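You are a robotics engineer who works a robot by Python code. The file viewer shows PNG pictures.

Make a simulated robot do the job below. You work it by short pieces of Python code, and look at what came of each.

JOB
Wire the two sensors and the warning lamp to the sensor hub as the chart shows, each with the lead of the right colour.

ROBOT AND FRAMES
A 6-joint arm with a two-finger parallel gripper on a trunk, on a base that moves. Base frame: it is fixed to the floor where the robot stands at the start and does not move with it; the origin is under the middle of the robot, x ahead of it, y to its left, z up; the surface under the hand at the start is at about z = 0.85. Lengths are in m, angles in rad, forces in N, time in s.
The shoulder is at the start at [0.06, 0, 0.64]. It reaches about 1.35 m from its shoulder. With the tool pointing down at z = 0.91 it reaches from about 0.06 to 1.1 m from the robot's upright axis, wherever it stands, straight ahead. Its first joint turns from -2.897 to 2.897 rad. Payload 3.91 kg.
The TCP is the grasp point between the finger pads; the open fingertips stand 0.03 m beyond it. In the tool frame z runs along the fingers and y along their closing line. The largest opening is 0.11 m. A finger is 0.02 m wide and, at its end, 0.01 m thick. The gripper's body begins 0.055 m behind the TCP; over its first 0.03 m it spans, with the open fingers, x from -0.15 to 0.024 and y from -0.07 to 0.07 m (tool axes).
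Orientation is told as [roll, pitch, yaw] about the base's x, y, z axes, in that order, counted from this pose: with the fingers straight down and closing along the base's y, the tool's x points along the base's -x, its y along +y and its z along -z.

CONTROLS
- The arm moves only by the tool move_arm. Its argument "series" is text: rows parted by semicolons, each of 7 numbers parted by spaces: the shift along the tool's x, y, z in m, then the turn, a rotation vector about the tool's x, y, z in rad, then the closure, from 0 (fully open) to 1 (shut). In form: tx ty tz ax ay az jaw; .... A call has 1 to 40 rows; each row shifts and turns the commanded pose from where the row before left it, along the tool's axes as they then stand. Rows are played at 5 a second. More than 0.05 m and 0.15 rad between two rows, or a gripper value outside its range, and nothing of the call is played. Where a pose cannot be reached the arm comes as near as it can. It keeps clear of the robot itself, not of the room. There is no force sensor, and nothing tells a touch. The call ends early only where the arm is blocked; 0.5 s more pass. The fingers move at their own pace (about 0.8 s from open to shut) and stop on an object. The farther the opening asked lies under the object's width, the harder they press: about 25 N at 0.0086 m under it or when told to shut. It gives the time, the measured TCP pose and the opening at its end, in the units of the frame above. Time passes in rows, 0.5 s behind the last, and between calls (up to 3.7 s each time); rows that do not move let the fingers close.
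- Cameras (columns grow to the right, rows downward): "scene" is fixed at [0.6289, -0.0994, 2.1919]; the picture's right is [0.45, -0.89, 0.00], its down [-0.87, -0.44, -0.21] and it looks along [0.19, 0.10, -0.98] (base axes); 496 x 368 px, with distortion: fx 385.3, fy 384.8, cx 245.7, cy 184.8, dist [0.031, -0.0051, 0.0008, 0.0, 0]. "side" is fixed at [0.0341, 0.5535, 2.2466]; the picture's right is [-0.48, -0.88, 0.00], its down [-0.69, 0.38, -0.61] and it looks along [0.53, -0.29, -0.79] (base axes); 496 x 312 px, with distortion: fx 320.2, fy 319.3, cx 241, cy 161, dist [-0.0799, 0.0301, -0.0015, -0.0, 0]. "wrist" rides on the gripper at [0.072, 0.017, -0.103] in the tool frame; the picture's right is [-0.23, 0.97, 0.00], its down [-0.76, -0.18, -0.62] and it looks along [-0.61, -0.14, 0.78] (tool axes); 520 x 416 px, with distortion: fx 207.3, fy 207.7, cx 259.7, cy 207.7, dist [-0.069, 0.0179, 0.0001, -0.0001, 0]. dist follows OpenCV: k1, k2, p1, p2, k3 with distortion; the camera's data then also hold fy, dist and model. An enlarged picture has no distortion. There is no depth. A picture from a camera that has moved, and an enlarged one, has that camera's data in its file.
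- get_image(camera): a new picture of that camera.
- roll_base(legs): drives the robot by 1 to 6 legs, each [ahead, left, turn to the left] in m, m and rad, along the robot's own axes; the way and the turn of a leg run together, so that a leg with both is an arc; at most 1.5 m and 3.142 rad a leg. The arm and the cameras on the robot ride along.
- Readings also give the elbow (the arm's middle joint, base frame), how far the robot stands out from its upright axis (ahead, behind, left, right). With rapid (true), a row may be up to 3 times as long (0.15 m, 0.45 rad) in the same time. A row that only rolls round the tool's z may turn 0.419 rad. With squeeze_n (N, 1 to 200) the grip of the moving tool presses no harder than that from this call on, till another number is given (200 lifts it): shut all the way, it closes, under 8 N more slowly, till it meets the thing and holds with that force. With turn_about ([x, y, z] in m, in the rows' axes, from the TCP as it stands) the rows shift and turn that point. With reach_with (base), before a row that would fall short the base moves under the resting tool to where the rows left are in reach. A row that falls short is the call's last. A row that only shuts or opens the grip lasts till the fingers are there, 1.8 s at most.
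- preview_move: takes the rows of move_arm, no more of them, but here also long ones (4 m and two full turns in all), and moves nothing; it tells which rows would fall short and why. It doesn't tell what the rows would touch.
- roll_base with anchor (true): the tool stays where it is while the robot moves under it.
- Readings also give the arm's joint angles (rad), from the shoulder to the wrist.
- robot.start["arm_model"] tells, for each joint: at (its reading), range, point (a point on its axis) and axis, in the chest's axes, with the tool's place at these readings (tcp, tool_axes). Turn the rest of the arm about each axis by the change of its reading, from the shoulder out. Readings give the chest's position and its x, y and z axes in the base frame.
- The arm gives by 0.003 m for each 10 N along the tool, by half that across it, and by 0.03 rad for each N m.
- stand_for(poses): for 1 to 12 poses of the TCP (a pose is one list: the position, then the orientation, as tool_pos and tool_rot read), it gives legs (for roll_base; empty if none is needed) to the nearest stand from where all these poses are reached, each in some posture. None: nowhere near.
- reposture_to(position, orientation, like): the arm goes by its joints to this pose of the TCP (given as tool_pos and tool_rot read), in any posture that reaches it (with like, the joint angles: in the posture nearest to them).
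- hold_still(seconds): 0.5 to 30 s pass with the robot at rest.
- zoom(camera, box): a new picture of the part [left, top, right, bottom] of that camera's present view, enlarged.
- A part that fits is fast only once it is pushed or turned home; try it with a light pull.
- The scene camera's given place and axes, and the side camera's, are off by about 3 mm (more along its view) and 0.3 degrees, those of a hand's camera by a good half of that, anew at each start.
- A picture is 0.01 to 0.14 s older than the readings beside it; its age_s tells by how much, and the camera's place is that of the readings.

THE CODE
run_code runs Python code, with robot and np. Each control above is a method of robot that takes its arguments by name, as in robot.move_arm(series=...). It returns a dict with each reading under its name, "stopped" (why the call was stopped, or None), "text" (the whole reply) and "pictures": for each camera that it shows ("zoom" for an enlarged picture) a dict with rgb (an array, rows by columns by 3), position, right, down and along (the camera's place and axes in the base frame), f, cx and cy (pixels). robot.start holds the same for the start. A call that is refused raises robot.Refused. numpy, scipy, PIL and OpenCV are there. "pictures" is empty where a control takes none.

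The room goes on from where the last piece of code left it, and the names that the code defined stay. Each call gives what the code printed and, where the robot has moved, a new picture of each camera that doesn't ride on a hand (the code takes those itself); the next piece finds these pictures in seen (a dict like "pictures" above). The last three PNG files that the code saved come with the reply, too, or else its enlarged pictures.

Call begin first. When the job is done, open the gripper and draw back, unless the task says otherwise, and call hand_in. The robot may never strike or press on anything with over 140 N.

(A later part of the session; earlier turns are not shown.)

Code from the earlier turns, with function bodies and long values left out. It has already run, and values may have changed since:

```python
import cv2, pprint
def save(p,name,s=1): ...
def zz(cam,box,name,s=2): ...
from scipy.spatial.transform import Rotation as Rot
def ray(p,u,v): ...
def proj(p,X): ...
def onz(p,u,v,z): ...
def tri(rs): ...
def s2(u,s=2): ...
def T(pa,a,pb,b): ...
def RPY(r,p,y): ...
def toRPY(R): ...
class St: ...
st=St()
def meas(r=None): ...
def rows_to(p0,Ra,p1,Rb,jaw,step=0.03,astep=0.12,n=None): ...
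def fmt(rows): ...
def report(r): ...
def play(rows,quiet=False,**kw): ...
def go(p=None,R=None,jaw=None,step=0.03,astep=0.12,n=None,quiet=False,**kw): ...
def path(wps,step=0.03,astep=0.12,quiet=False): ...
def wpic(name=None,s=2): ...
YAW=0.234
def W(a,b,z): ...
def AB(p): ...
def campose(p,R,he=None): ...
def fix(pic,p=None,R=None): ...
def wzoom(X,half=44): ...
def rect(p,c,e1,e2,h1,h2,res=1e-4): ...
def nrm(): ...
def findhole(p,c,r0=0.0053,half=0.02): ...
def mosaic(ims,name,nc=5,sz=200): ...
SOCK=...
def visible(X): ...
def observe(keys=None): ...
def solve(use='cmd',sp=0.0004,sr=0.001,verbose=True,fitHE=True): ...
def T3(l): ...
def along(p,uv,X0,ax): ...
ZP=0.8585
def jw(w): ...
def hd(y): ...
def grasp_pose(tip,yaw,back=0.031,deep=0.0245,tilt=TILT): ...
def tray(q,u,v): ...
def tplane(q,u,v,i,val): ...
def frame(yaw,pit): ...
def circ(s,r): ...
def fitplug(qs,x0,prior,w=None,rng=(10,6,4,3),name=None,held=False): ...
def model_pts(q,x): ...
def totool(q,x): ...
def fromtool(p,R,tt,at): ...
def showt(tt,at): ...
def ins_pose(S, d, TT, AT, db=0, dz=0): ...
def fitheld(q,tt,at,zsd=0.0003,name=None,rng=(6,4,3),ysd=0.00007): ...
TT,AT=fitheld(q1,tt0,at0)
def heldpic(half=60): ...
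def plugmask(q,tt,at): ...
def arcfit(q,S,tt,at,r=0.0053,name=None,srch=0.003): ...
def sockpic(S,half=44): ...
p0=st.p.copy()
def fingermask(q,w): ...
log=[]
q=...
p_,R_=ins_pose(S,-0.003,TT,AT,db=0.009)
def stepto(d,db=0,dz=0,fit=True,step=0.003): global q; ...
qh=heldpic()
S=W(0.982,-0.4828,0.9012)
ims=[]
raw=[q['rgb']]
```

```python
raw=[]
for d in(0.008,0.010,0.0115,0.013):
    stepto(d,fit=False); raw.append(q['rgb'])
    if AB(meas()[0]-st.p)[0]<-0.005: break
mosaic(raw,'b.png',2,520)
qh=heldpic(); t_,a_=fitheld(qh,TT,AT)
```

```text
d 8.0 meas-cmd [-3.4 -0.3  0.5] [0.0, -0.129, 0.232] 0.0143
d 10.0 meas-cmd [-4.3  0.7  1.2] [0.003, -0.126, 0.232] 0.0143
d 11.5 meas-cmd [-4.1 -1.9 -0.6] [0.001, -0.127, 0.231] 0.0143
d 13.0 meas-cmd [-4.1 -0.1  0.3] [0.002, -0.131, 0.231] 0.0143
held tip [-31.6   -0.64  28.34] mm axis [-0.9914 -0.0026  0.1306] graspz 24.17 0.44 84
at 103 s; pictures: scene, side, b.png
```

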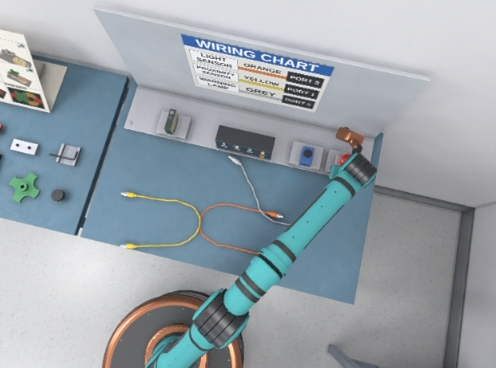

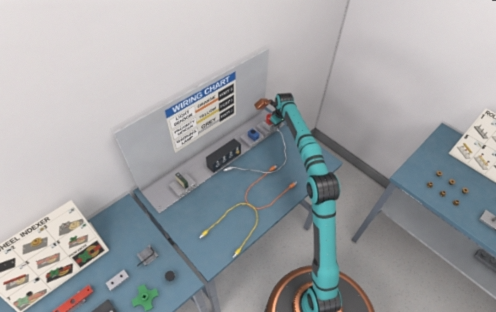

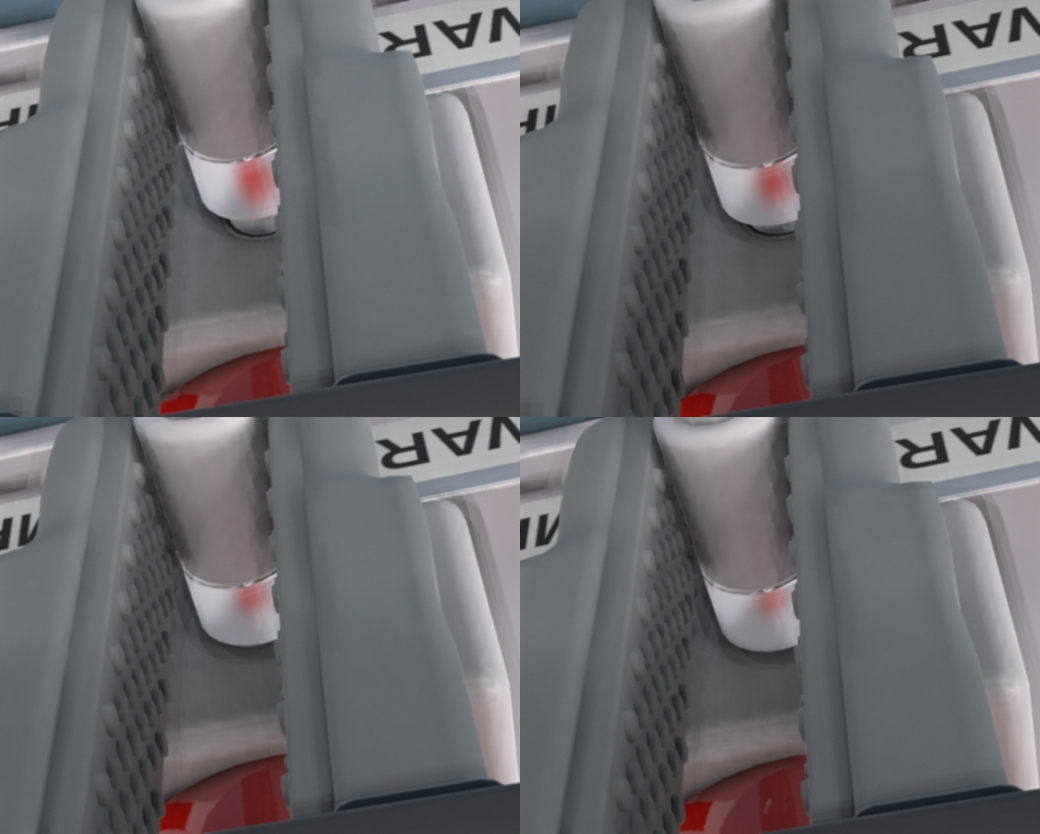

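```python
def boxpic(box=(200,120,340,232)):
    z=robot.zoom(camera='wrist',box=list(box)); return fix(z['pictures']['zoom'])
def shift(a,b,roi):
    x0,y0,x1,y1=roi; A=cv2.cvtColor(a['rgb'].astype(np.uint8),cv2.COLOR_RGB2GRAY).astype(np.float32); B=cv2.cvtColor(b['rgb'].astype(np.uint8),cv2.COLOR_RGB2GRAY).astype(np.float32)
    m=30; X0,Y0=max(0,x0-m),max(0,y0-m); r=cv2.matchTemplate(B[Y0:y1+m,X0:x1+m],A[y0:y1,x0:x1],cv2.TM_CCOEFF_NORMED); j,i=np.unravel_index(r.argmax(),r.shape)
    def sub(v,k): return k+(0.5*(v[k-1]-v[k+1])/(v[k-1]-2*v[k]+v[k+1]) if 0<k<len(v)-1 else 0)
    return round(sub(r[j],i)+X0-x0,2),round(sub(r[:,i],j)+Y0-y0,2),round(float(r.max()),2)
ref=boxpic(); save(ref,'a.png',2)
seq=[]
for d in(0.0145,0.012,0.0100,0.009,0.008):
    stepto(d,fit=False); b=boxpic(); seq.append(b); print('   label',shift(ref,b,(370,160,440,200)),'plug',shift(ref,b,(190,60,270,150)))
save(b,'b.png',2)
```

```text
d 14.5 meas-cmd [-3.2 -1.4  0.3] [0.003, -0.124, 0.231] 0.0143
   label (np.float64(-0.34), np.float64(-2.85), 0.99) plug (np.float64(-0.02), np.float64(-0.11), 1.0)
d 12.0 meas-cmd [-1.  -1.2  0.1] [0.0, -0.13, 0.229] 0.0143
   label (np.float64(-0.13), np.float64(-3.56), 0.99) plug (np.float64(-0.12), np.float64(-0.02), 1.0)
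d 10.0 meas-cmd [ 0.7 -1.2 -0.2] [0.0, -0.14, 0.232] 0.0143
   label (np.float64(-0.08), np.float64(-3.99), 1.0) plug (np.float64(-0.1), np.float64(-0.02), 1.0)
d 9.0 meas-cmd [ 1.7 -1.2 -0.3] [-0.002, -0.14, 0.232] 0.0143
   label (np.float64(-0.2), np.float64(-4.03), 1.0) plug (np.float64(-0.01), np.float64(-0.05), 1.0)
d 8.0 meas-cmd [ 0.8 -0.5 -0.4] [0.001, -0.143, 0.229] 0.0143
   label (np.float64(-0.12), np.float64(-3.63), 0.99) plug (np.float64(-0.16), np.float64(0.04), 1.0)
at 108 s; pictures: scene, side, a.png, b.png
```

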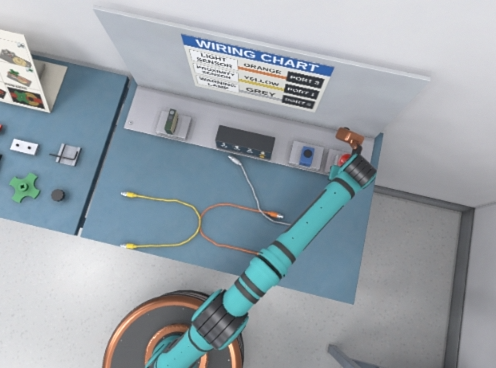

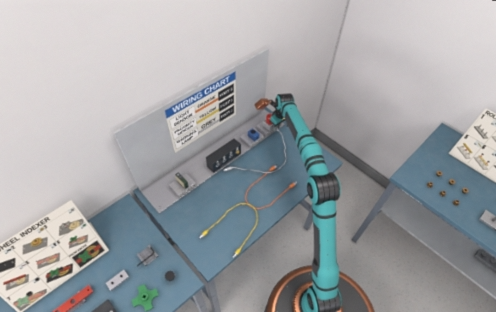

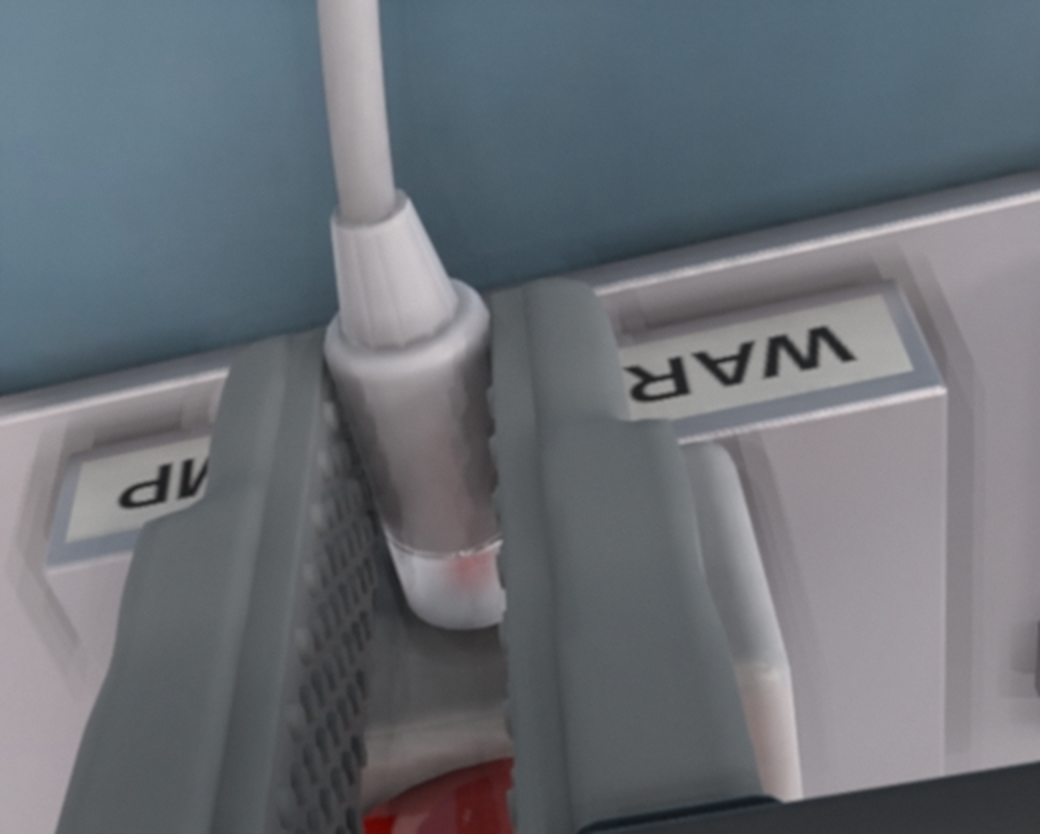

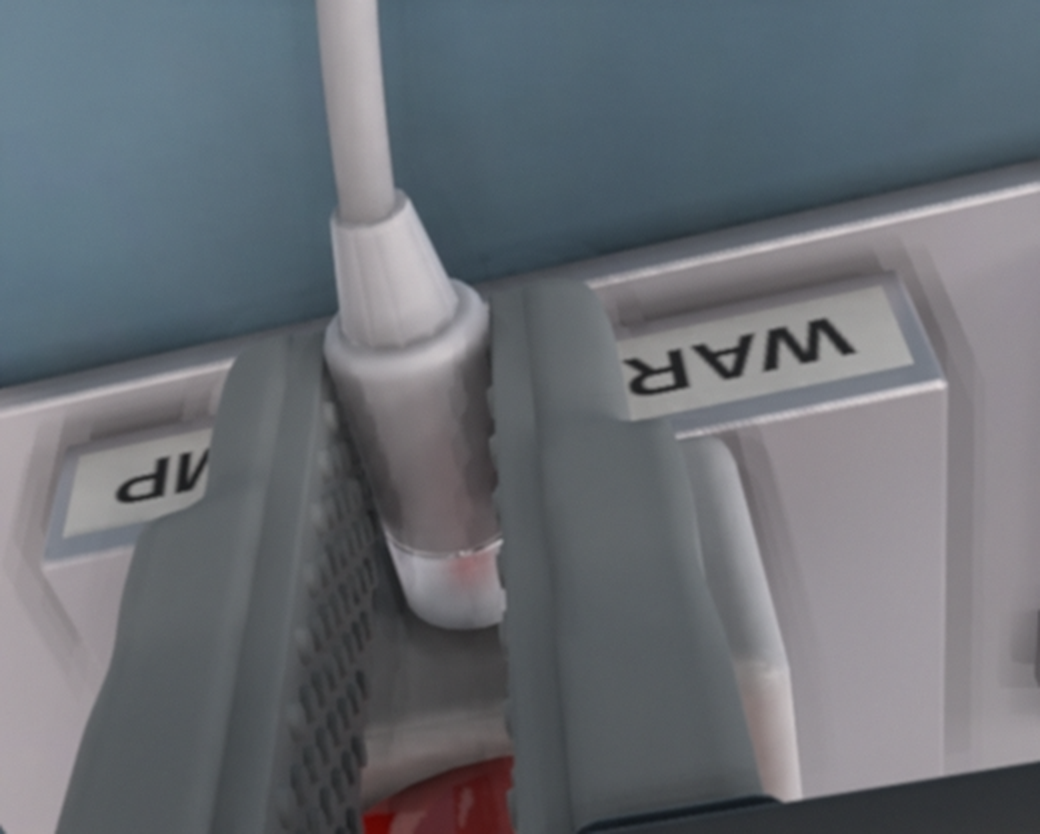

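```python
for d in(0.0145,0.016,0.017,0.0105):
    stepto(d,fit=False); b=boxpic(); seq.append(b); print('   label',shift(ref,b,(370,160,440,200)),'plug',shift(ref,b,(190,60,270,150)))
save(b,'b.png',2)
```

```text
d 14.5 meas-cmd [-4.5 -0.8 -1. ] [0.003, -0.125, 0.233] 0.0143
   label (np.float64(-0.36), np.float64(-2.96), 0.99) plug (np.float64(-0.02), np.float64(-0.1), 1.0)
d 16.0 meas-cmd [-5.8 -0.8 -0.8] [0.004, -0.119, 0.231] 0.0143
   label (np.float64(-0.36), np.float64(-2.5), 0.98) plug (np.float64(-0.01), np.float64(-0.08), 1.0)
d 17.0 meas-cmd [-6.7 -0.8 -0.8] [0.004, -0.119, 0.231] 0.0143
   label (np.float64(-0.21), np.float64(-2.53), 0.99) plug (np.float64(-0.09), np.float64(-0.02), 1.0)
d 10.5 meas-cmd [-0.8 -0.6 -1.3] [-0.002, -0.135, 0.229] 0.0143
   label (np.float64(0.18), np.float64(-4.04), 1.0) plug (np.float64(-0.92), np.float64(-0.82), 1.0)
at 112 s; pictures: scene, side, b.png
```

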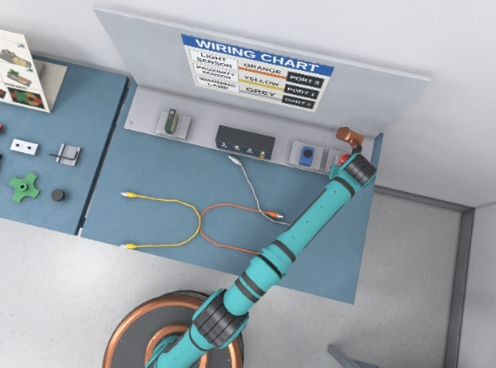

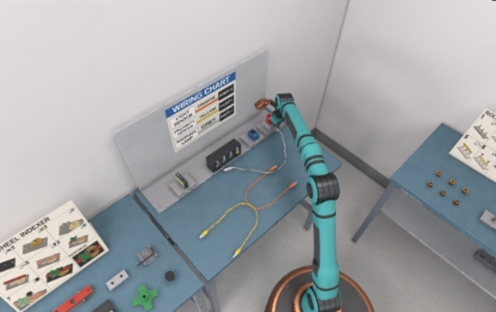

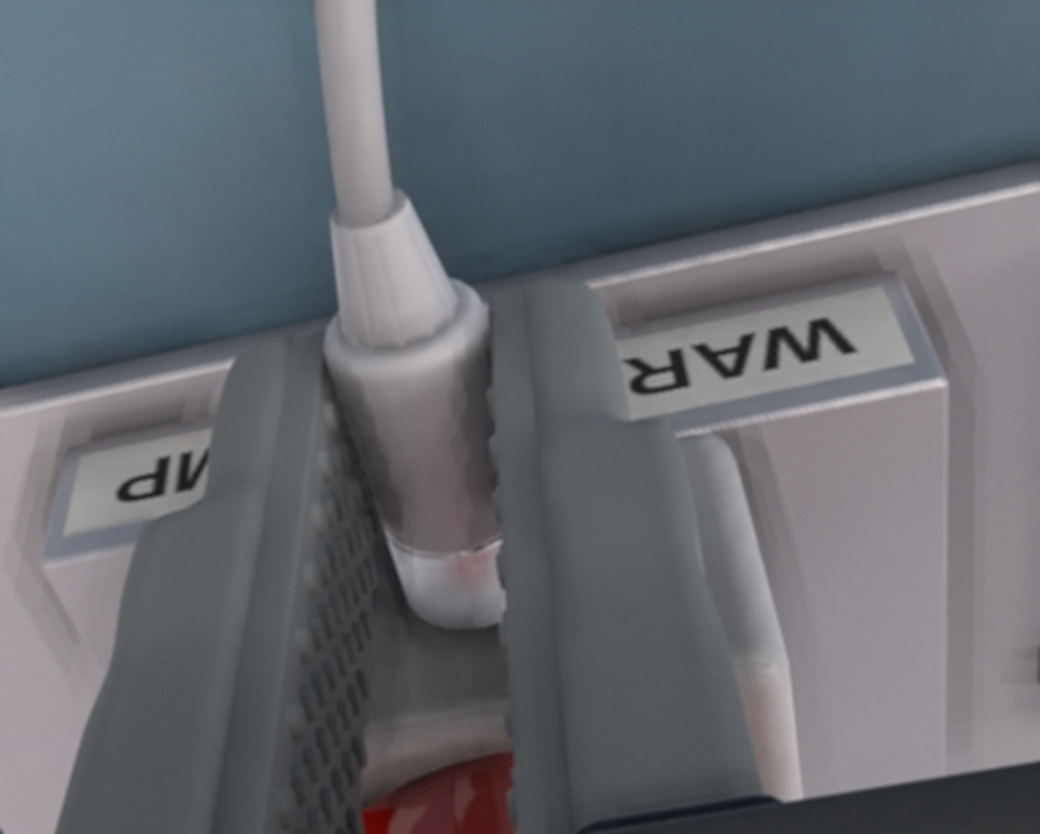

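```python
go(jaw=jw(0.03),n=3); go(st.p+W(-0.003,0,0.045),step=0.01)
go(W(0.93,-0.47,0.975),RPY(0,-0.1,YAW),jaw=0)
go(W(0.945,-0.46,0.975),RPY(0,-0.1,YAW+1.1)); st.last=robot.hold_still(seconds=0.5)
q=wzoom(W(0.965,-0.4828,0.9012),55); save(q,'a.png',2)
pz=zz('scene',[200,130,380,264],'b.png')
```

```text
t 113.1 pos [ 1.0427 -0.2482  0.925 ] rot [0.0, -0.137, 0.231] w 0.0306 err mm [-0.5 -1.3 -0.1] aerr [-0.0001  0.0006 -0.001 ] stopped None
t 114.7 pos [ 1.0404 -0.2489  0.9704] rot [0.0, -0.137, 0.231] w 0.0306 err mm [ 0.1 -1.3  0.3] aerr [-0.0001  0.0006 -0.001 ] stopped None
t 115.6 pos [ 1.0125 -0.2431  0.9753] rot [0.0, -0.095, 0.231] w 0.11 err mm [-1.1 -1.5  0.3] aerr [-0.0012  0.0049 -0.003 ] stopped None
t 118.2 pos [ 1.0191 -0.2454  0.9754] rot [0.003, -0.067, 1.251] w 0.1095 err mm [ -6.8 -17.1   0.4] aerr [-0.0309  0.0119 -0.0827] stopped None
at 119 s; pictures: scene, side, a.png, b.png
```

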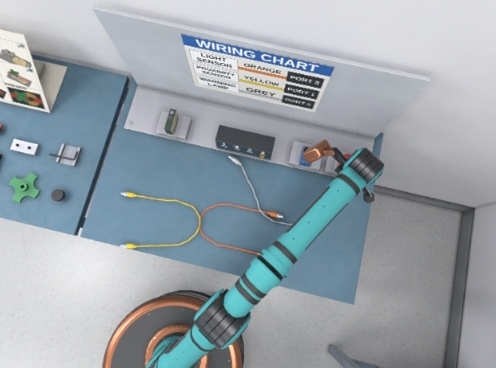

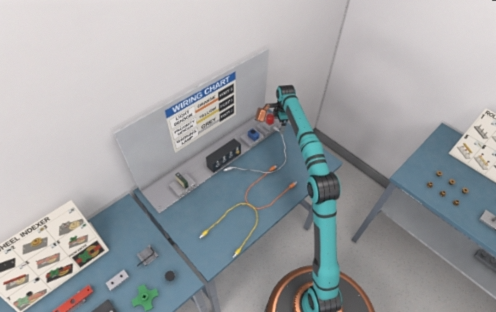

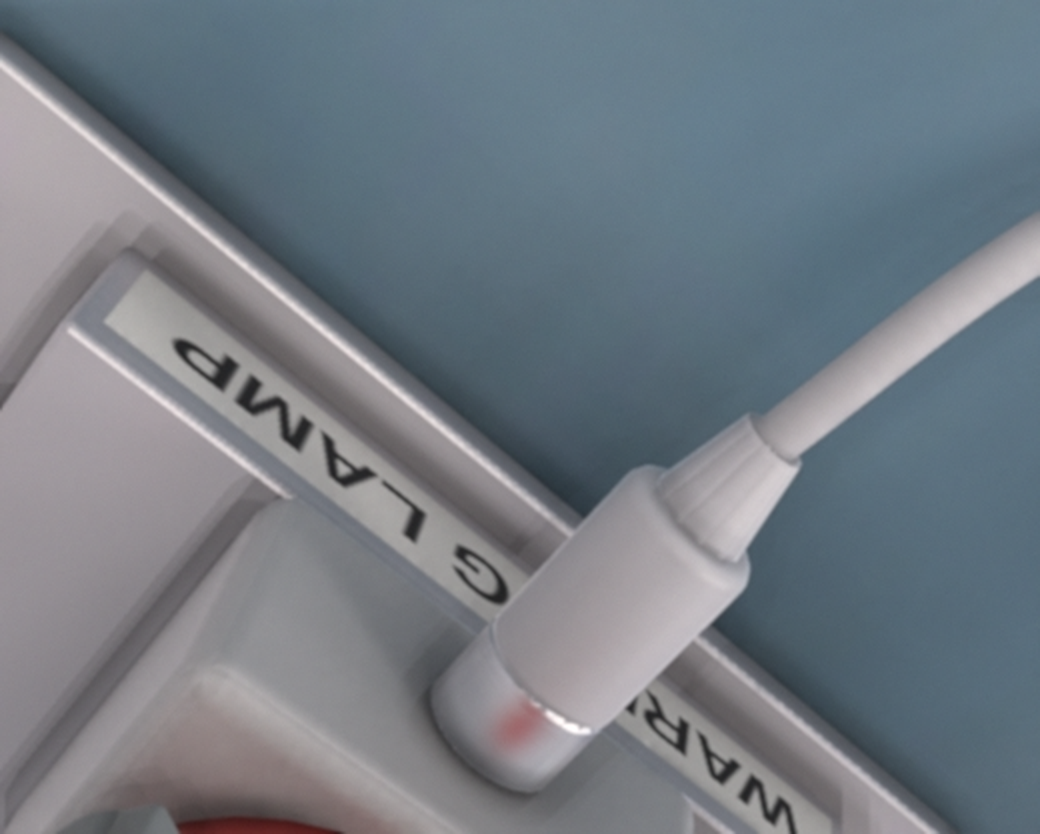

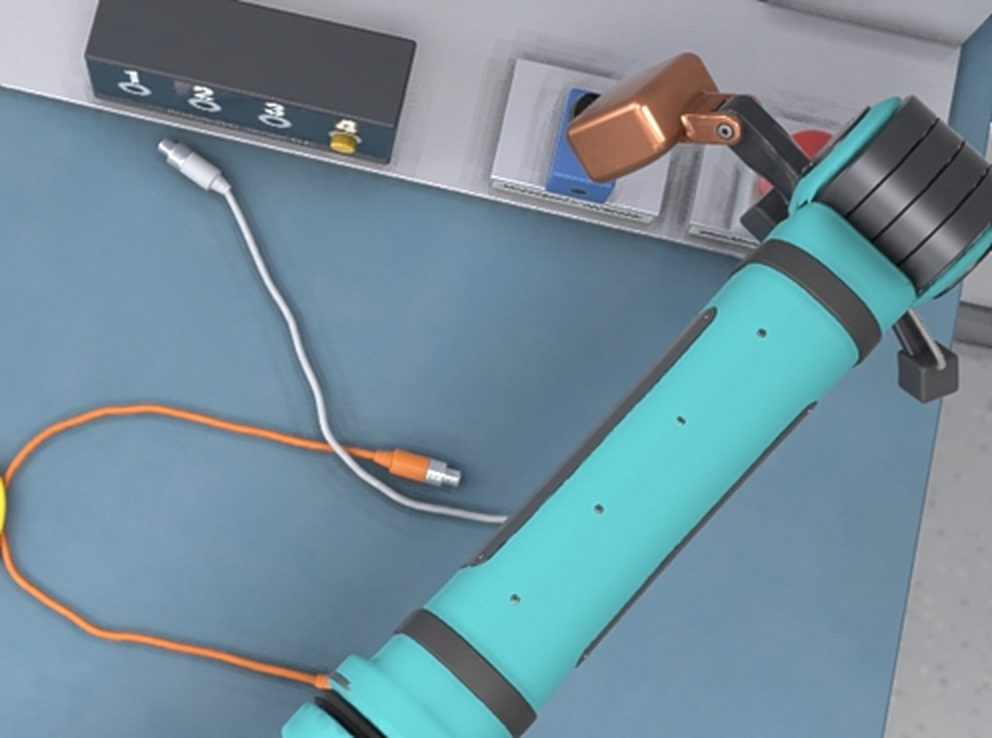

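```python
print(st.last['text'])
wpic('a.png')
go(W(0.93,-0.47,0.975),RPY(0,-0.1,YAW))
go(W(0.88,-0.47,0.975),RPY(0,-0.4,YAW)); st.last=robot.hold_still(seconds=0.5); report(st.last)
q=wzoom(W(0.99,-0.4828,0.92),80); save(q,'b.png',2)
pz=zz('scene',[285,130,367,190],'c.png')
```

```text
clock: 118.7
tool_pos: [1.0214, -0.2431, 0.9755]
tool_rot: [0.0, -0.061, 1.239]
grip_width: 0.1095
joint angles: [0.29, 0.494, 0.0, 1.079, 0.056, 1.562, -1.532]
elbow: [0.4879, -0.0943, 1.137]
robot x, y, heading: [0.1185, -0.0012, -0.003]
stands out: [0.97, 0.305, 0.305, 0.339]
chest position: [0.1824, -0.0038, 0.6384]
chest axes: [[1.0, -0.0016, -0.0036], [0.0017, 1.0, 0.0048], [0.0036, -0.0048, 1.0]]
t 121.1 pos [ 1.0147 -0.2427  0.9756] rot [-0.003, -0.095, 0.232] w 0.1101 err mm [ 1.1 -1.1  0.6] aerr [-0.0041  0.0042 -0.0023] stopped None
t 122.2 pos [ 0.964  -0.254   0.9743] rot [0.001, -0.4, 0.231] w 0.1101 err mm [-1.  -0.9 -0.7] aerr [ 0.0009  0.0002 -0.0026] stopped None
t 122.7 pos [ 0.9635 -0.2541  0.9747] rot [0.001, -0.398, 0.231] w 0.1101 err mm [-1.5 -1.  -0.3] aerr [ 0.0004  0.0022 -0.0026] stopped None
at 123 s; pictures: scene, side, a.png, b.png, c.png
```

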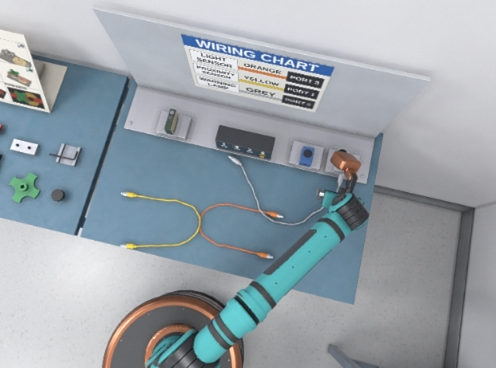

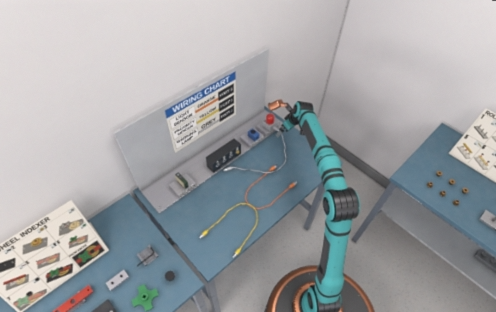

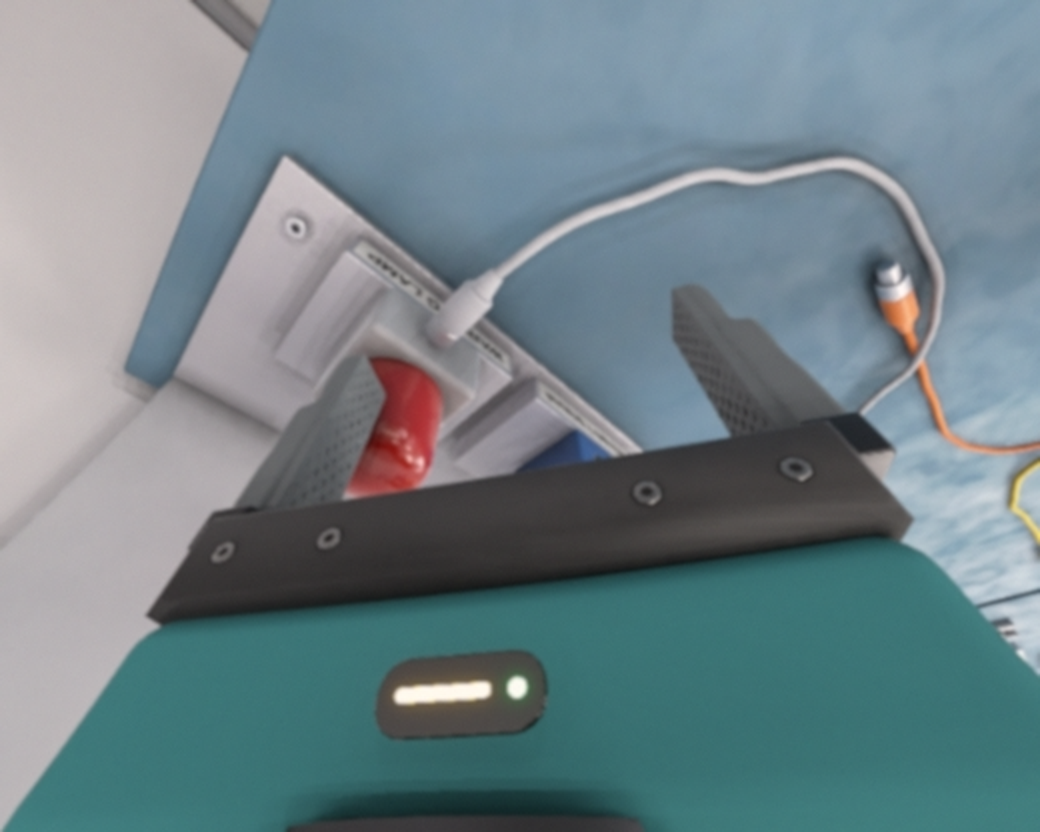

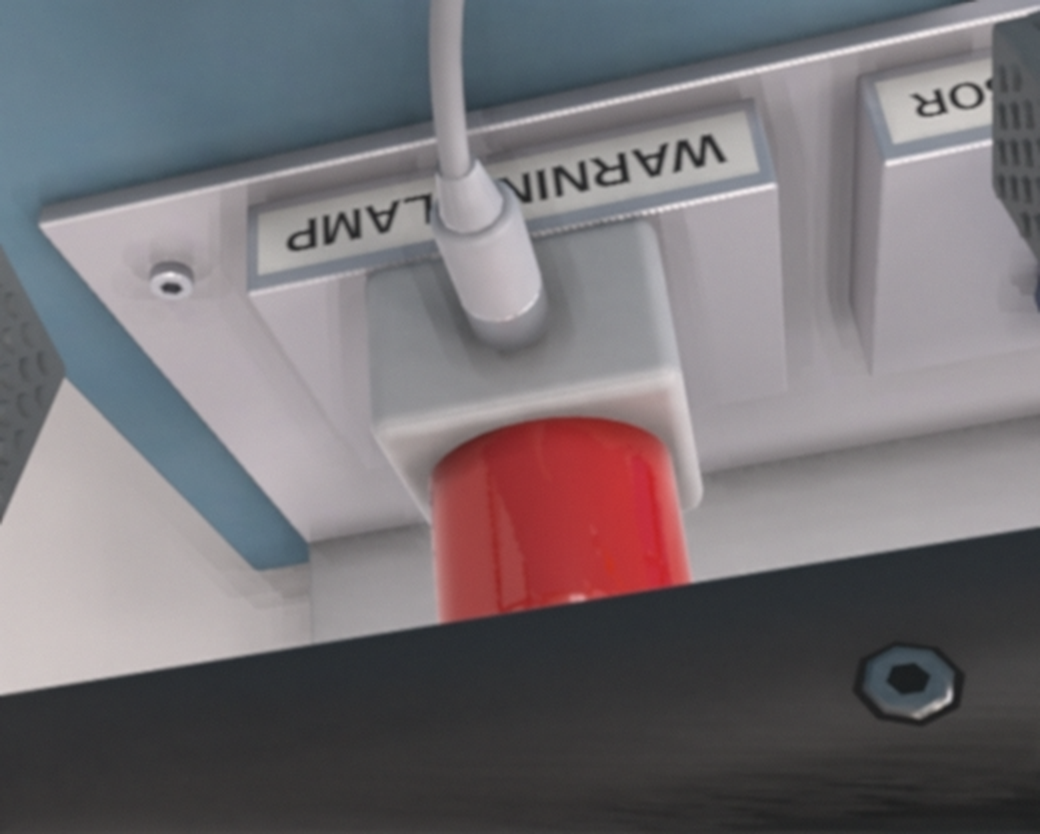

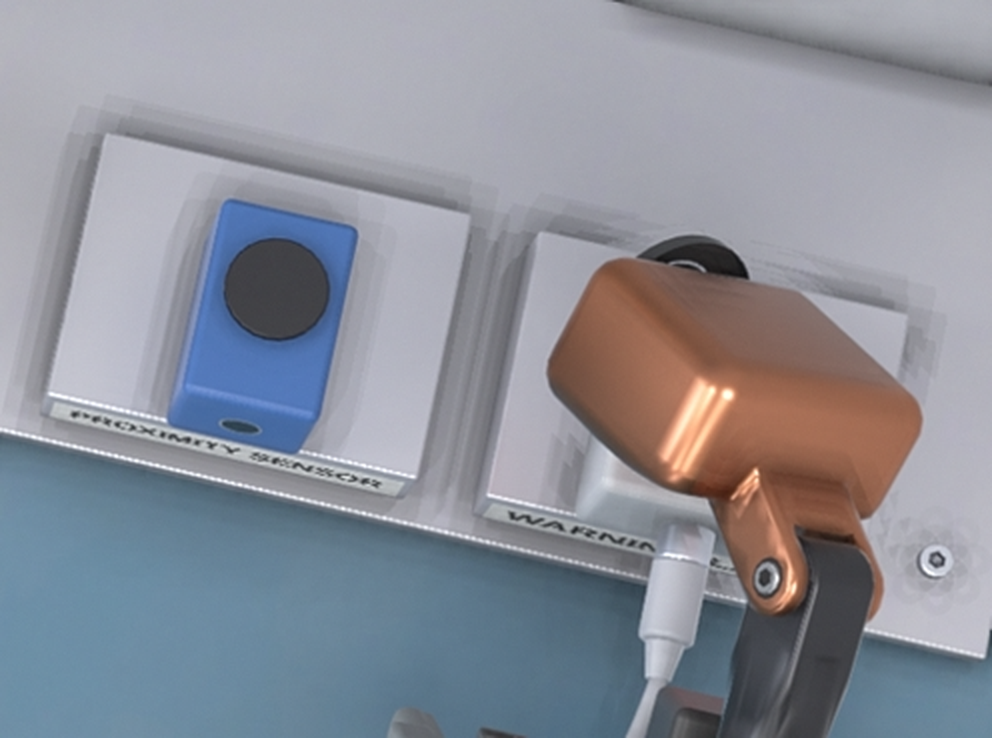

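```python
ENV={'table':(0.55,1.3,-0.65,1.0,0.5,0.8505),'plate':(0.970,1.16,-0.59,0.34,0.85,0.857),'hub':(0.980,1.042,-0.236,-0.030,0.85,0.944),
'prox':(0.98,1.045,-0.376,-0.331,0.85,0.93),'proxped':(0.978,1.065,-0.41,-0.298,0.85,0.882),'lamp':(0.98,1.045,-0.516,-0.449,0.85,0.975),'lampped':(0.978,1.065,-0.54,-0.426,0.85,0.882),
'light':(0.98,1.055,0.123,0.151,0.85,0.95),'lightped':(0.978,1.065,0.08,0.194,0.85,0.882),'panel':(1.15,1.2,-0.6,0.35,0.85,1.35),'cap':(0.968,0.98,-0.213,-0.193,0.891,0.911)}
def addplug(k): b=AB(SOCK[k])[1]; ENV['plug_'+k]=(0.925,0.98,b-0.008,b+0.008,0.893,0.909)
addplug('lamp')
def boxpts(x0,x1,y0,y1,z0,z1,h=0.006):
    g=[np.linspace(a,b,max(2,int(np.ceil((b-a)/h))+1)) for a,b in((x0,x1),(y0,y1),(z0,z1))]
    Pp=np.stack(np.meshgrid(*g,indexing='ij'),-1); m=np.ones(Pp.shape[:3],bool); m[1:-1,1:-1,1:-1]=False; return Pp[m]
BODY=np.vstack([boxpts(-0.026,0.026,-0.072,0.072,-0.13,-0.055,0.01),boxpts(-0.15,-0.04,-0.06,0.06,-0.15,-0.055,0.012),boxpts(0.05,0.1,-0.005,0.04,-0.135,-0.085,0.012)])
def grip_pts(w):
    F=np.vstack([boxpts(-0.01,0.01,w/2,w/2+0.01,0.012,0.03),boxpts(-0.011,0.011,w/2,w/2+0.016,-0.055,0.012)])
    return np.vstack([F,F*[1,-1,1]]),BODY
RAB=Rot.from_euler('z',-YAW).as_matrix()
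def clearance(p,R,w):
    out={}
    for nm,Pt in zip(('fing','body'),grip_pts(w)):
        X=(p+Pt@R.T)@RAB.T
        for k,b in ENV.items():
            lo=np.array(b[0::2]);hi=np.array(b[1::2]); dd=np.maximum(lo-X,X-hi); d=np.where((dd<0).all(1),dd.max(1),np.linalg.norm(np.maximum(dd,0),axis=1)); out[nm+'/'+k]=d.min()
    return out
def check(wps,jaw,minc=0.004):
    p0,Ra=st.p,st.R; worst={}; w=max(0.11*(1-min(jaw,st.jaw0)),0.0143)
    for p,R in wps:
        rv=Rot.from_matrix(Ra.T@R).as_rotvec(); n=int(max(1,np.ceil(np.linalg.norm(p-p0)/0.01),np.ceil(np.linalg.norm(rv)/0.06)))
        for s in np.linspace(0,1,n+1)[1:]:
            for k,v in clearance(p0+s*(p-p0),Ra@Rot.from_rotvec(s*rv).as_matrix(),w).items(): worst[k]=min(worst.get(k,9),v)
        p0,Ra=p,R
    bad={k:round(v*1e3,1) for k,v in worst.items() if v<(0.0008 if k=='fing/table' else 0.002 if k.startswith('fing/') else minc)}
    if bad: raise RuntimeError('clearance %s'%bad)
    return worst
st.jaw0=st.jaw
_go,_path=go,path
def go(p=None,R=None,jaw=None,**kw):
    p_=st.p if p is None else np.array(p,float); R_=st.R if R is None else R; st.jaw0=st.jaw
    check([(p_,R_)],st.jaw if jaw is None else jaw); return _go(p,R,jaw,**kw)
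def path(wps,**kw):
    st.jaw0=st.jaw; check([(np.array(p,float),R) for p,R in wps],st.jaw); return _path(wps,**kw)
print('earlier pose:',{k:round(v*1e3,1) for k,v in clearance(W(0.945,-0.46,0.975),RPY(0,-0.1,YAW+1.1),0.11).items() if v<0.004})
def sc(p,u,v,z=ZP): return onz(p,s2(u),s2(v),z)+[-0.0013,0.005,0]
pz=zz('scene',[200,130,380,264],'b.png')
t1,b1=sc(pz,160,146),sc(pz,228,190); yw=np.arctan2(*(t1-b1)[1::-1]); print(AB(t1),AB(b1),yw-YAW)
go(W(0.88,-0.3,0.98),RPY(0,-0.2,YAW+0.2),jaw=jw(0.06))
go(W(0.90,-0.125,0.95),RPY(0,-0.2,YAW+0.5)); st.last=robot.hold_still(seconds=0.5)
q=wzoom(t1-0.04*hd(yw),75); save(q,'a.png',2)
```

```text
earlier pose: {'fing/lamp': np.float64(-28.8)}
[ 0.9602 -0.0847  0.8585] [ 0.9417 -0.135   0.8585] 1.2177345616602078
t 124.5 pos [ 0.9249 -0.0882  0.979 ] rot [0.006, -0.199, 0.437] w 0.06 err mm [-0.7 -0.4 -1. ] aerr [0.0049 0.0034 0.0042] stopped None
t 126.8 pos [0.9032 0.0858 0.9496] rot [-0.002, -0.201, 0.733] w 0.06 err mm [-1.3 -1.3 -0.4] aerr [-0.0008 -0.0021 -0.0014] stopped None
at 127 s; pictures: scene, side, b.png, a.png
```

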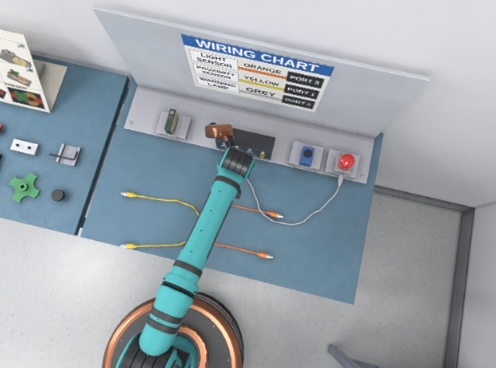

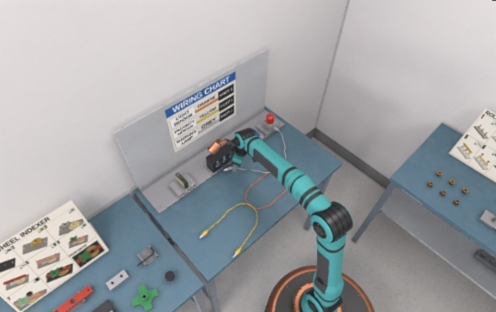

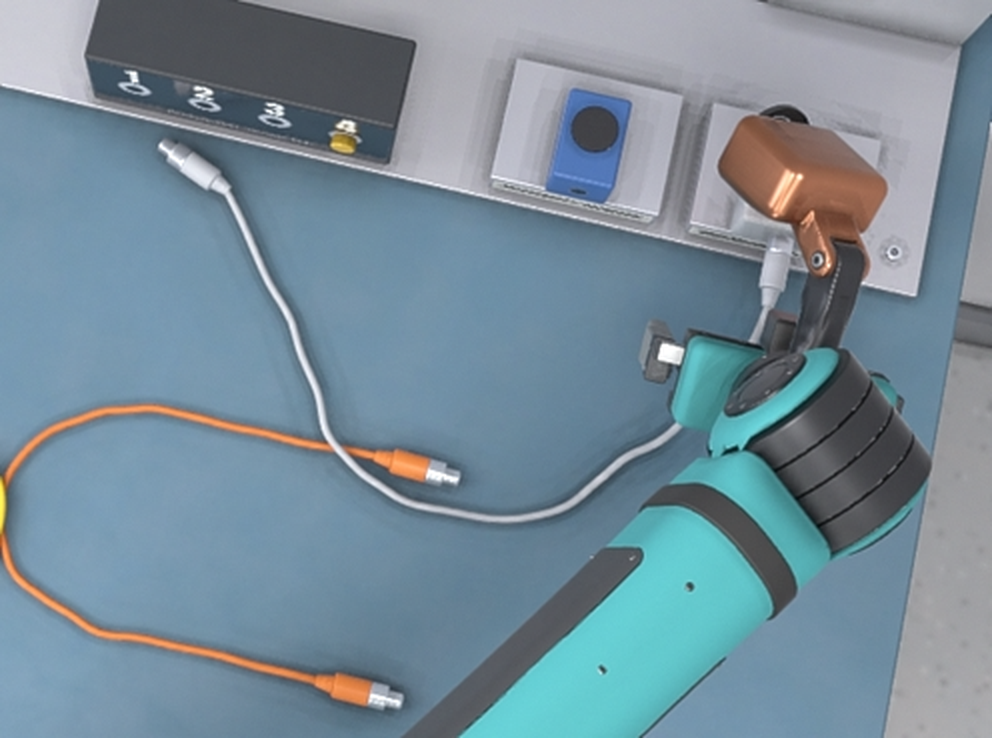

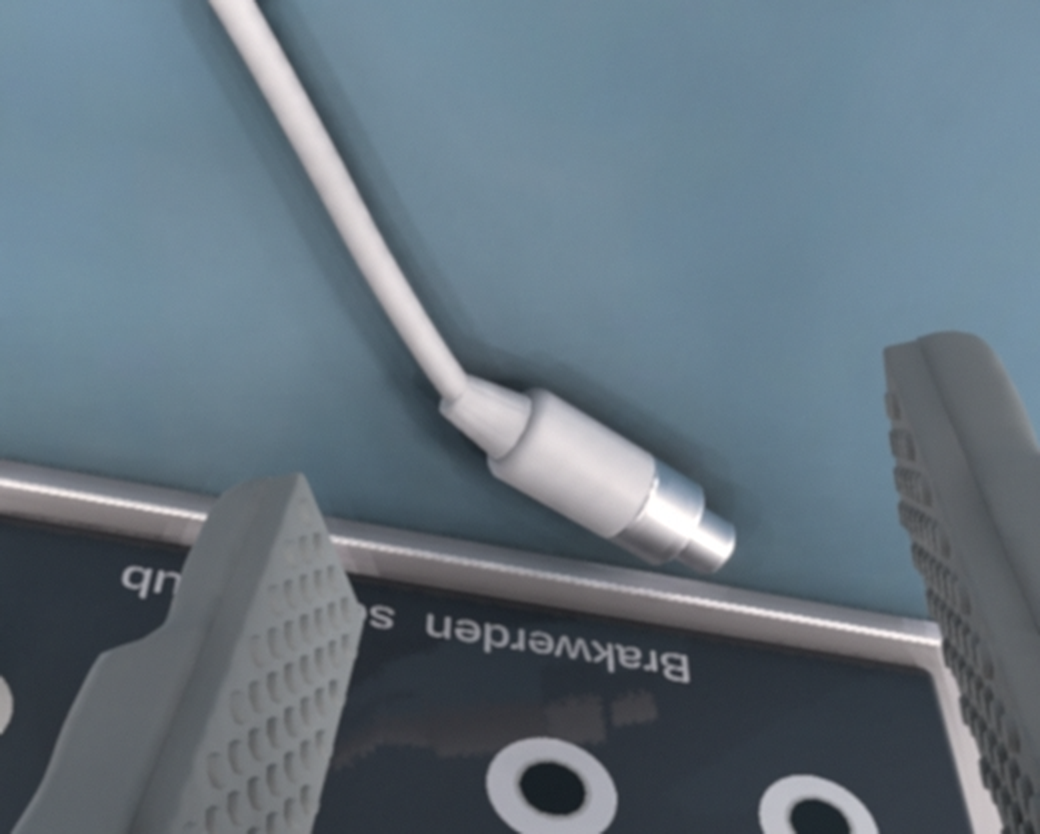

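```python
c1=onz(q,s2(370),s2(255),0.8545); c2=onz(q,s2(270),s2(75),0.8535); print(AB(onz(q,s2(452),s2(388),0.858)),AB(c1),AB(c2))
yc=np.arctan2(*(c1-c2)[1::-1]); print(yc-YAW, AB(onz(q,s2(400),s2(555),0.857)))
cm=0.5*(c1+c2); Rg=RPY(0,0,yc); pg=np.array([cm[0],cm[1],0.8516+0.03])
print({k:round(v*1e3,1) for k,v in clearance(pg,Rg,0.03).items() if v<0.03})
go(pg+[0,0,0.04],Rg,jaw=jw(0.03)); go(pg+[0,0,0.005],step=0.01); st.last=robot.hold_still(seconds=0.5)
q=wzoom(cm,60); save(q,'a.png',2)
```

```text
[ 0.9421 -0.1346  0.858 ] [ 0.9247 -0.1499  0.8545] [ 0.9027 -0.1661  0.8535]
0.6348561227884553 [ 0.9792 -0.1367  0.857 ]
{'fing/table': np.float64(1.1), 'body/hub': np.float64(-7.4), 'body/cap': np.float64(25.6)}
t 128.4 pos [0.9251 0.0558 0.9231] rot [0.001, -0.004, 0.868] w 0.0299 err mm [-0.4 -2.3  1.5] aerr [ 0.0037 -0.0018 -0.0009] stopped None
Traceback (most recent call last):
  File "code30", line 6, in <module>
    go(pg+[0,0,0.04],Rg,jaw=jw(0.03)); go(pg+[0,0,0.005],step=0.01); st.last=robot.hold_still(seconds=0.5)
                                       ~~^^^^^^^^^^^^^^^^^^^^^^^^^^
  File "code29", line 36, in go
    check([(p_,R_)],st.jaw if jaw is None else jaw); return _go(p,R,jaw,**kw)
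    ~~~~~^^^^^^^^^^^^^^^^^^^^^^^^^^^^^^^^^^^^^^^^^^
  File "code29", line 30, in check
    if bad: raise RuntimeError('clearance %s'%bad)
            ^^^^^^^^^^^^^^^^^^^^^^^^^^^^^^^^^^^^^^
RuntimeError: clearance {'body/hub': np.float64(-2.4)}
at 128 s; pictures: scene, side
```

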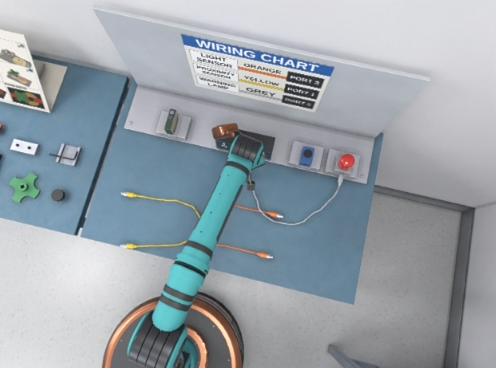

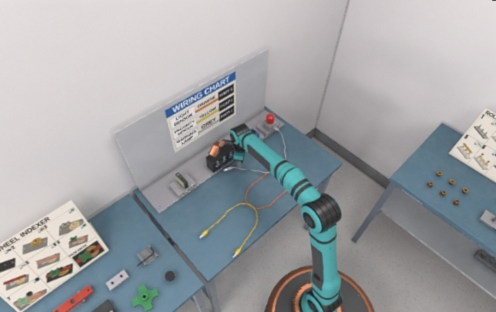

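```python
cm=0.25*c1+0.75*c2; tl=0.2; Rg=RPY(0,-tl,yc)
ft=np.array([cm[0],cm[1],0.8514+0.01*np.sin(tl)]); pg=ft-0.03*Rg[:,2]
print({k:round(v*1e3,1) for k,v in clearance(pg,Rg,0.03).items() if v<0.03})
go(pg+[0,0,0.03],Rg); go(pg+[0,0,0.005],step=0.01); st.last=robot.hold_still(seconds=0.5)
q=wzoom(cm,60); save(q,'a.png',2)
```

```text
{'fing/table': np.float64(0.9), 'body/hub': np.float64(5.1)}
t 129.3 pos [0.9163 0.046  0.9132] rot [0.0, -0.2, 0.867] w 0.0299 err mm [-0.9 -2.4  0.4] aerr [-0.      0.     -0.0019] stopped None
t 130.3 pos [0.9167 0.0446 0.8883] rot [0.0, -0.199, 0.867] w 0.0299 err mm [-0.5 -3.8  0.5] aerr [-0.0008  0.0006 -0.0019] stopped None
at 131 s; pictures: scene, side, a.png
```

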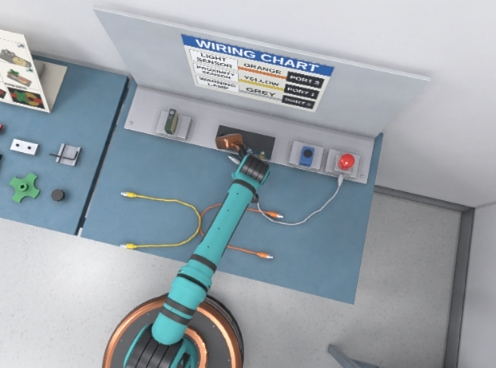

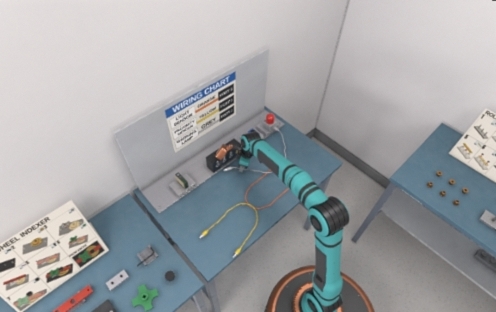

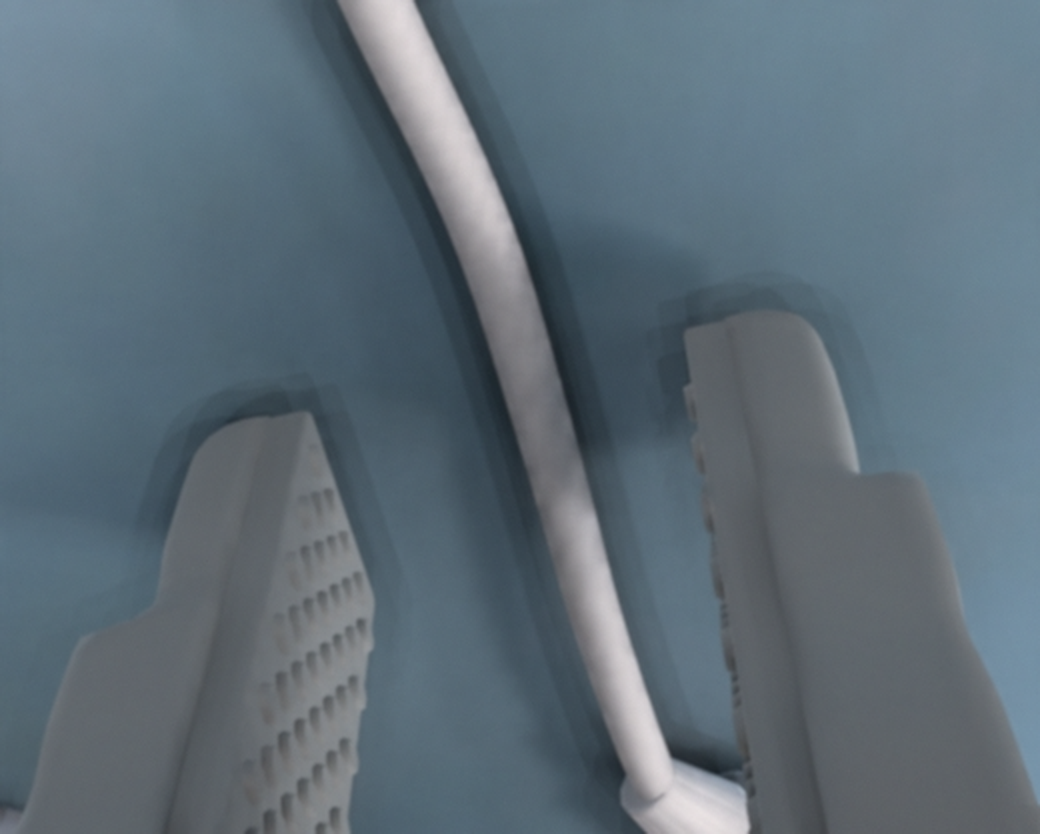

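```python
go(pg+W(-0.0012,0.0016,0),step=0.003); go(jaw=jw(0.012)); go(jaw=1.0); st.last=robot.hold_still(seconds=0.5); print(st.last['text'])
go(st.p+W(-0.02,0,0.012),step=0.006); st.last=robot.hold_still(seconds=0.5); report(st.last)
wpic('a.png')
```

```text
t 131.6 pos [0.9165 0.0476 0.8822] rot [0.0, -0.199, 0.867] w 0.0299 err mm [ 0.8 -2.  -0.6] aerr [-0.0008  0.0006 -0.0019] stopped None
t 132.2 pos [0.9149 0.0487 0.8819] rot [0.0, -0.199, 0.867] w 0.0118 err mm [-0.8 -0.9 -0.9] aerr [-0.0008  0.0006 -0.0019] stopped None
t 133.0 pos [0.9145 0.0488 0.8823] rot [0.002, -0.197, 0.868] w 0.0038 err mm [-1.2 -0.8 -0.5] aerr [-0.001   0.0034 -0.0005] stopped None
clock: 133.5
tool_pos: [0.9145, 0.0487, 0.8823]
tool_rot: [0.002, -0.197, 0.868]
grip_width: 0.0038
joint angles: [-0.024, 0.211, 0.0, 1.669, 0.164, 1.131, -0.904]
elbow: [0.3443, 0.0008, 1.2096]
robot x, y, heading: [0.1186, -0.0011, -0.001]
stands out: [0.883, 0.305, 0.305, 0.305]
chest position: [0.1824, 0.0004, 0.6392]
chest axes: [[1.0, 0.0, -0.004], [0.0, 1.0, -0.0001], [0.004, 0.0001, 1.0]]
t 134.6 pos [0.8963 0.0443 0.8943] rot [0.0, -0.199, 0.868] w 0.0038 err mm [ 0.1 -0.7 -0.5] aerr [-0.0008  0.0006 -0.0009] stopped None
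t 135.2 pos [0.8965 0.0443 0.8939] rot [0.002, -0.197, 0.868] w 0.0038 err mm [ 0.3 -0.7 -0.9] aerr [-0.001   0.0034 -0.0005] stopped None
at 135 s; pictures: scene, side, a.png
```

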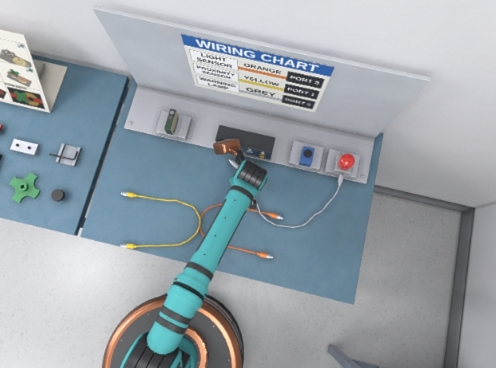

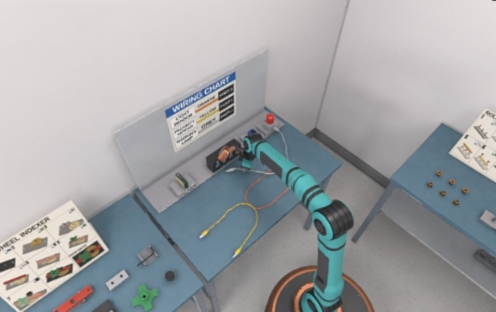

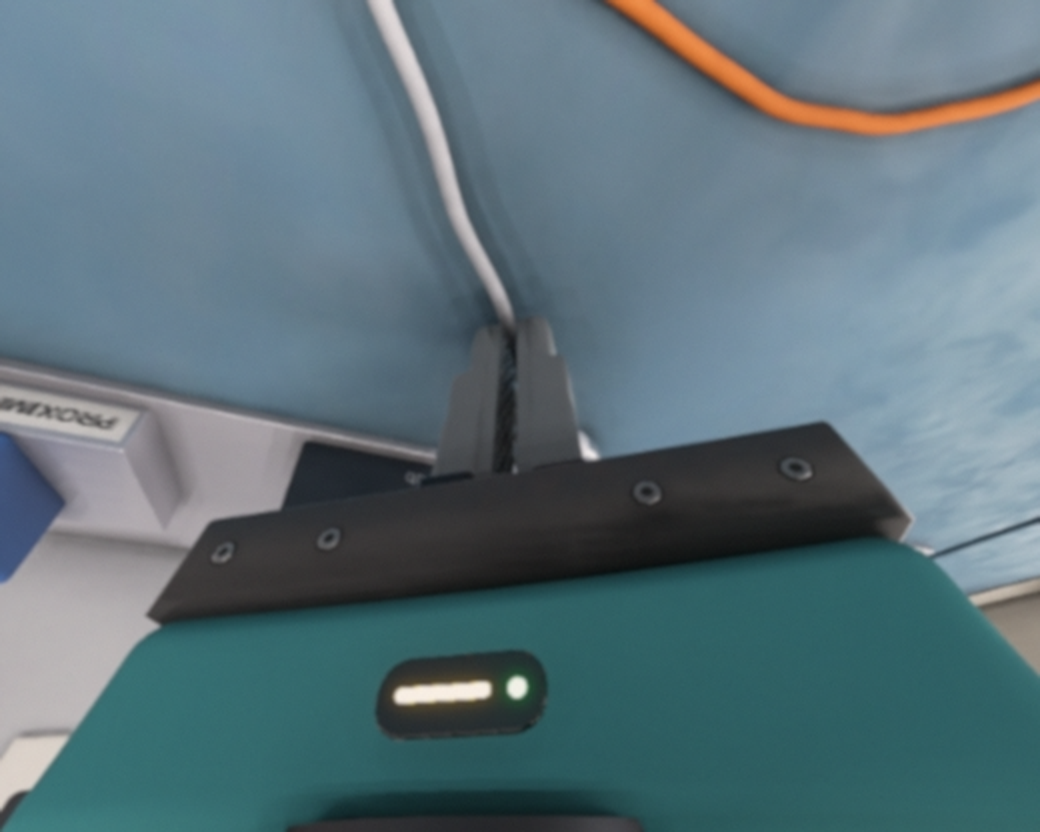

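```python
path([(W(0.875,-0.13,0.93),RPY(0,-0.2,YAW+0.8)),(W(0.865,-0.05,0.94),RPY(0,-0.2,YAW+1.1))],step=0.012)
st.last=robot.hold_still(seconds=0.5)
pz=zz('scene',[180,130,380,278],'b.png'); pz2=zz('side',[190,120,310,196],'c.png')
```

```text
t 138.1 pos [0.8521 0.1505 0.9391] rot [0.005, -0.2, 1.331] w 0.0038 err mm [-0.9 -1.4 -0.9] aerr [ 0.0012  0.0048 -0.002 ] stopped None
at 140 s; pictures: scene, side, b.png, c.png
```

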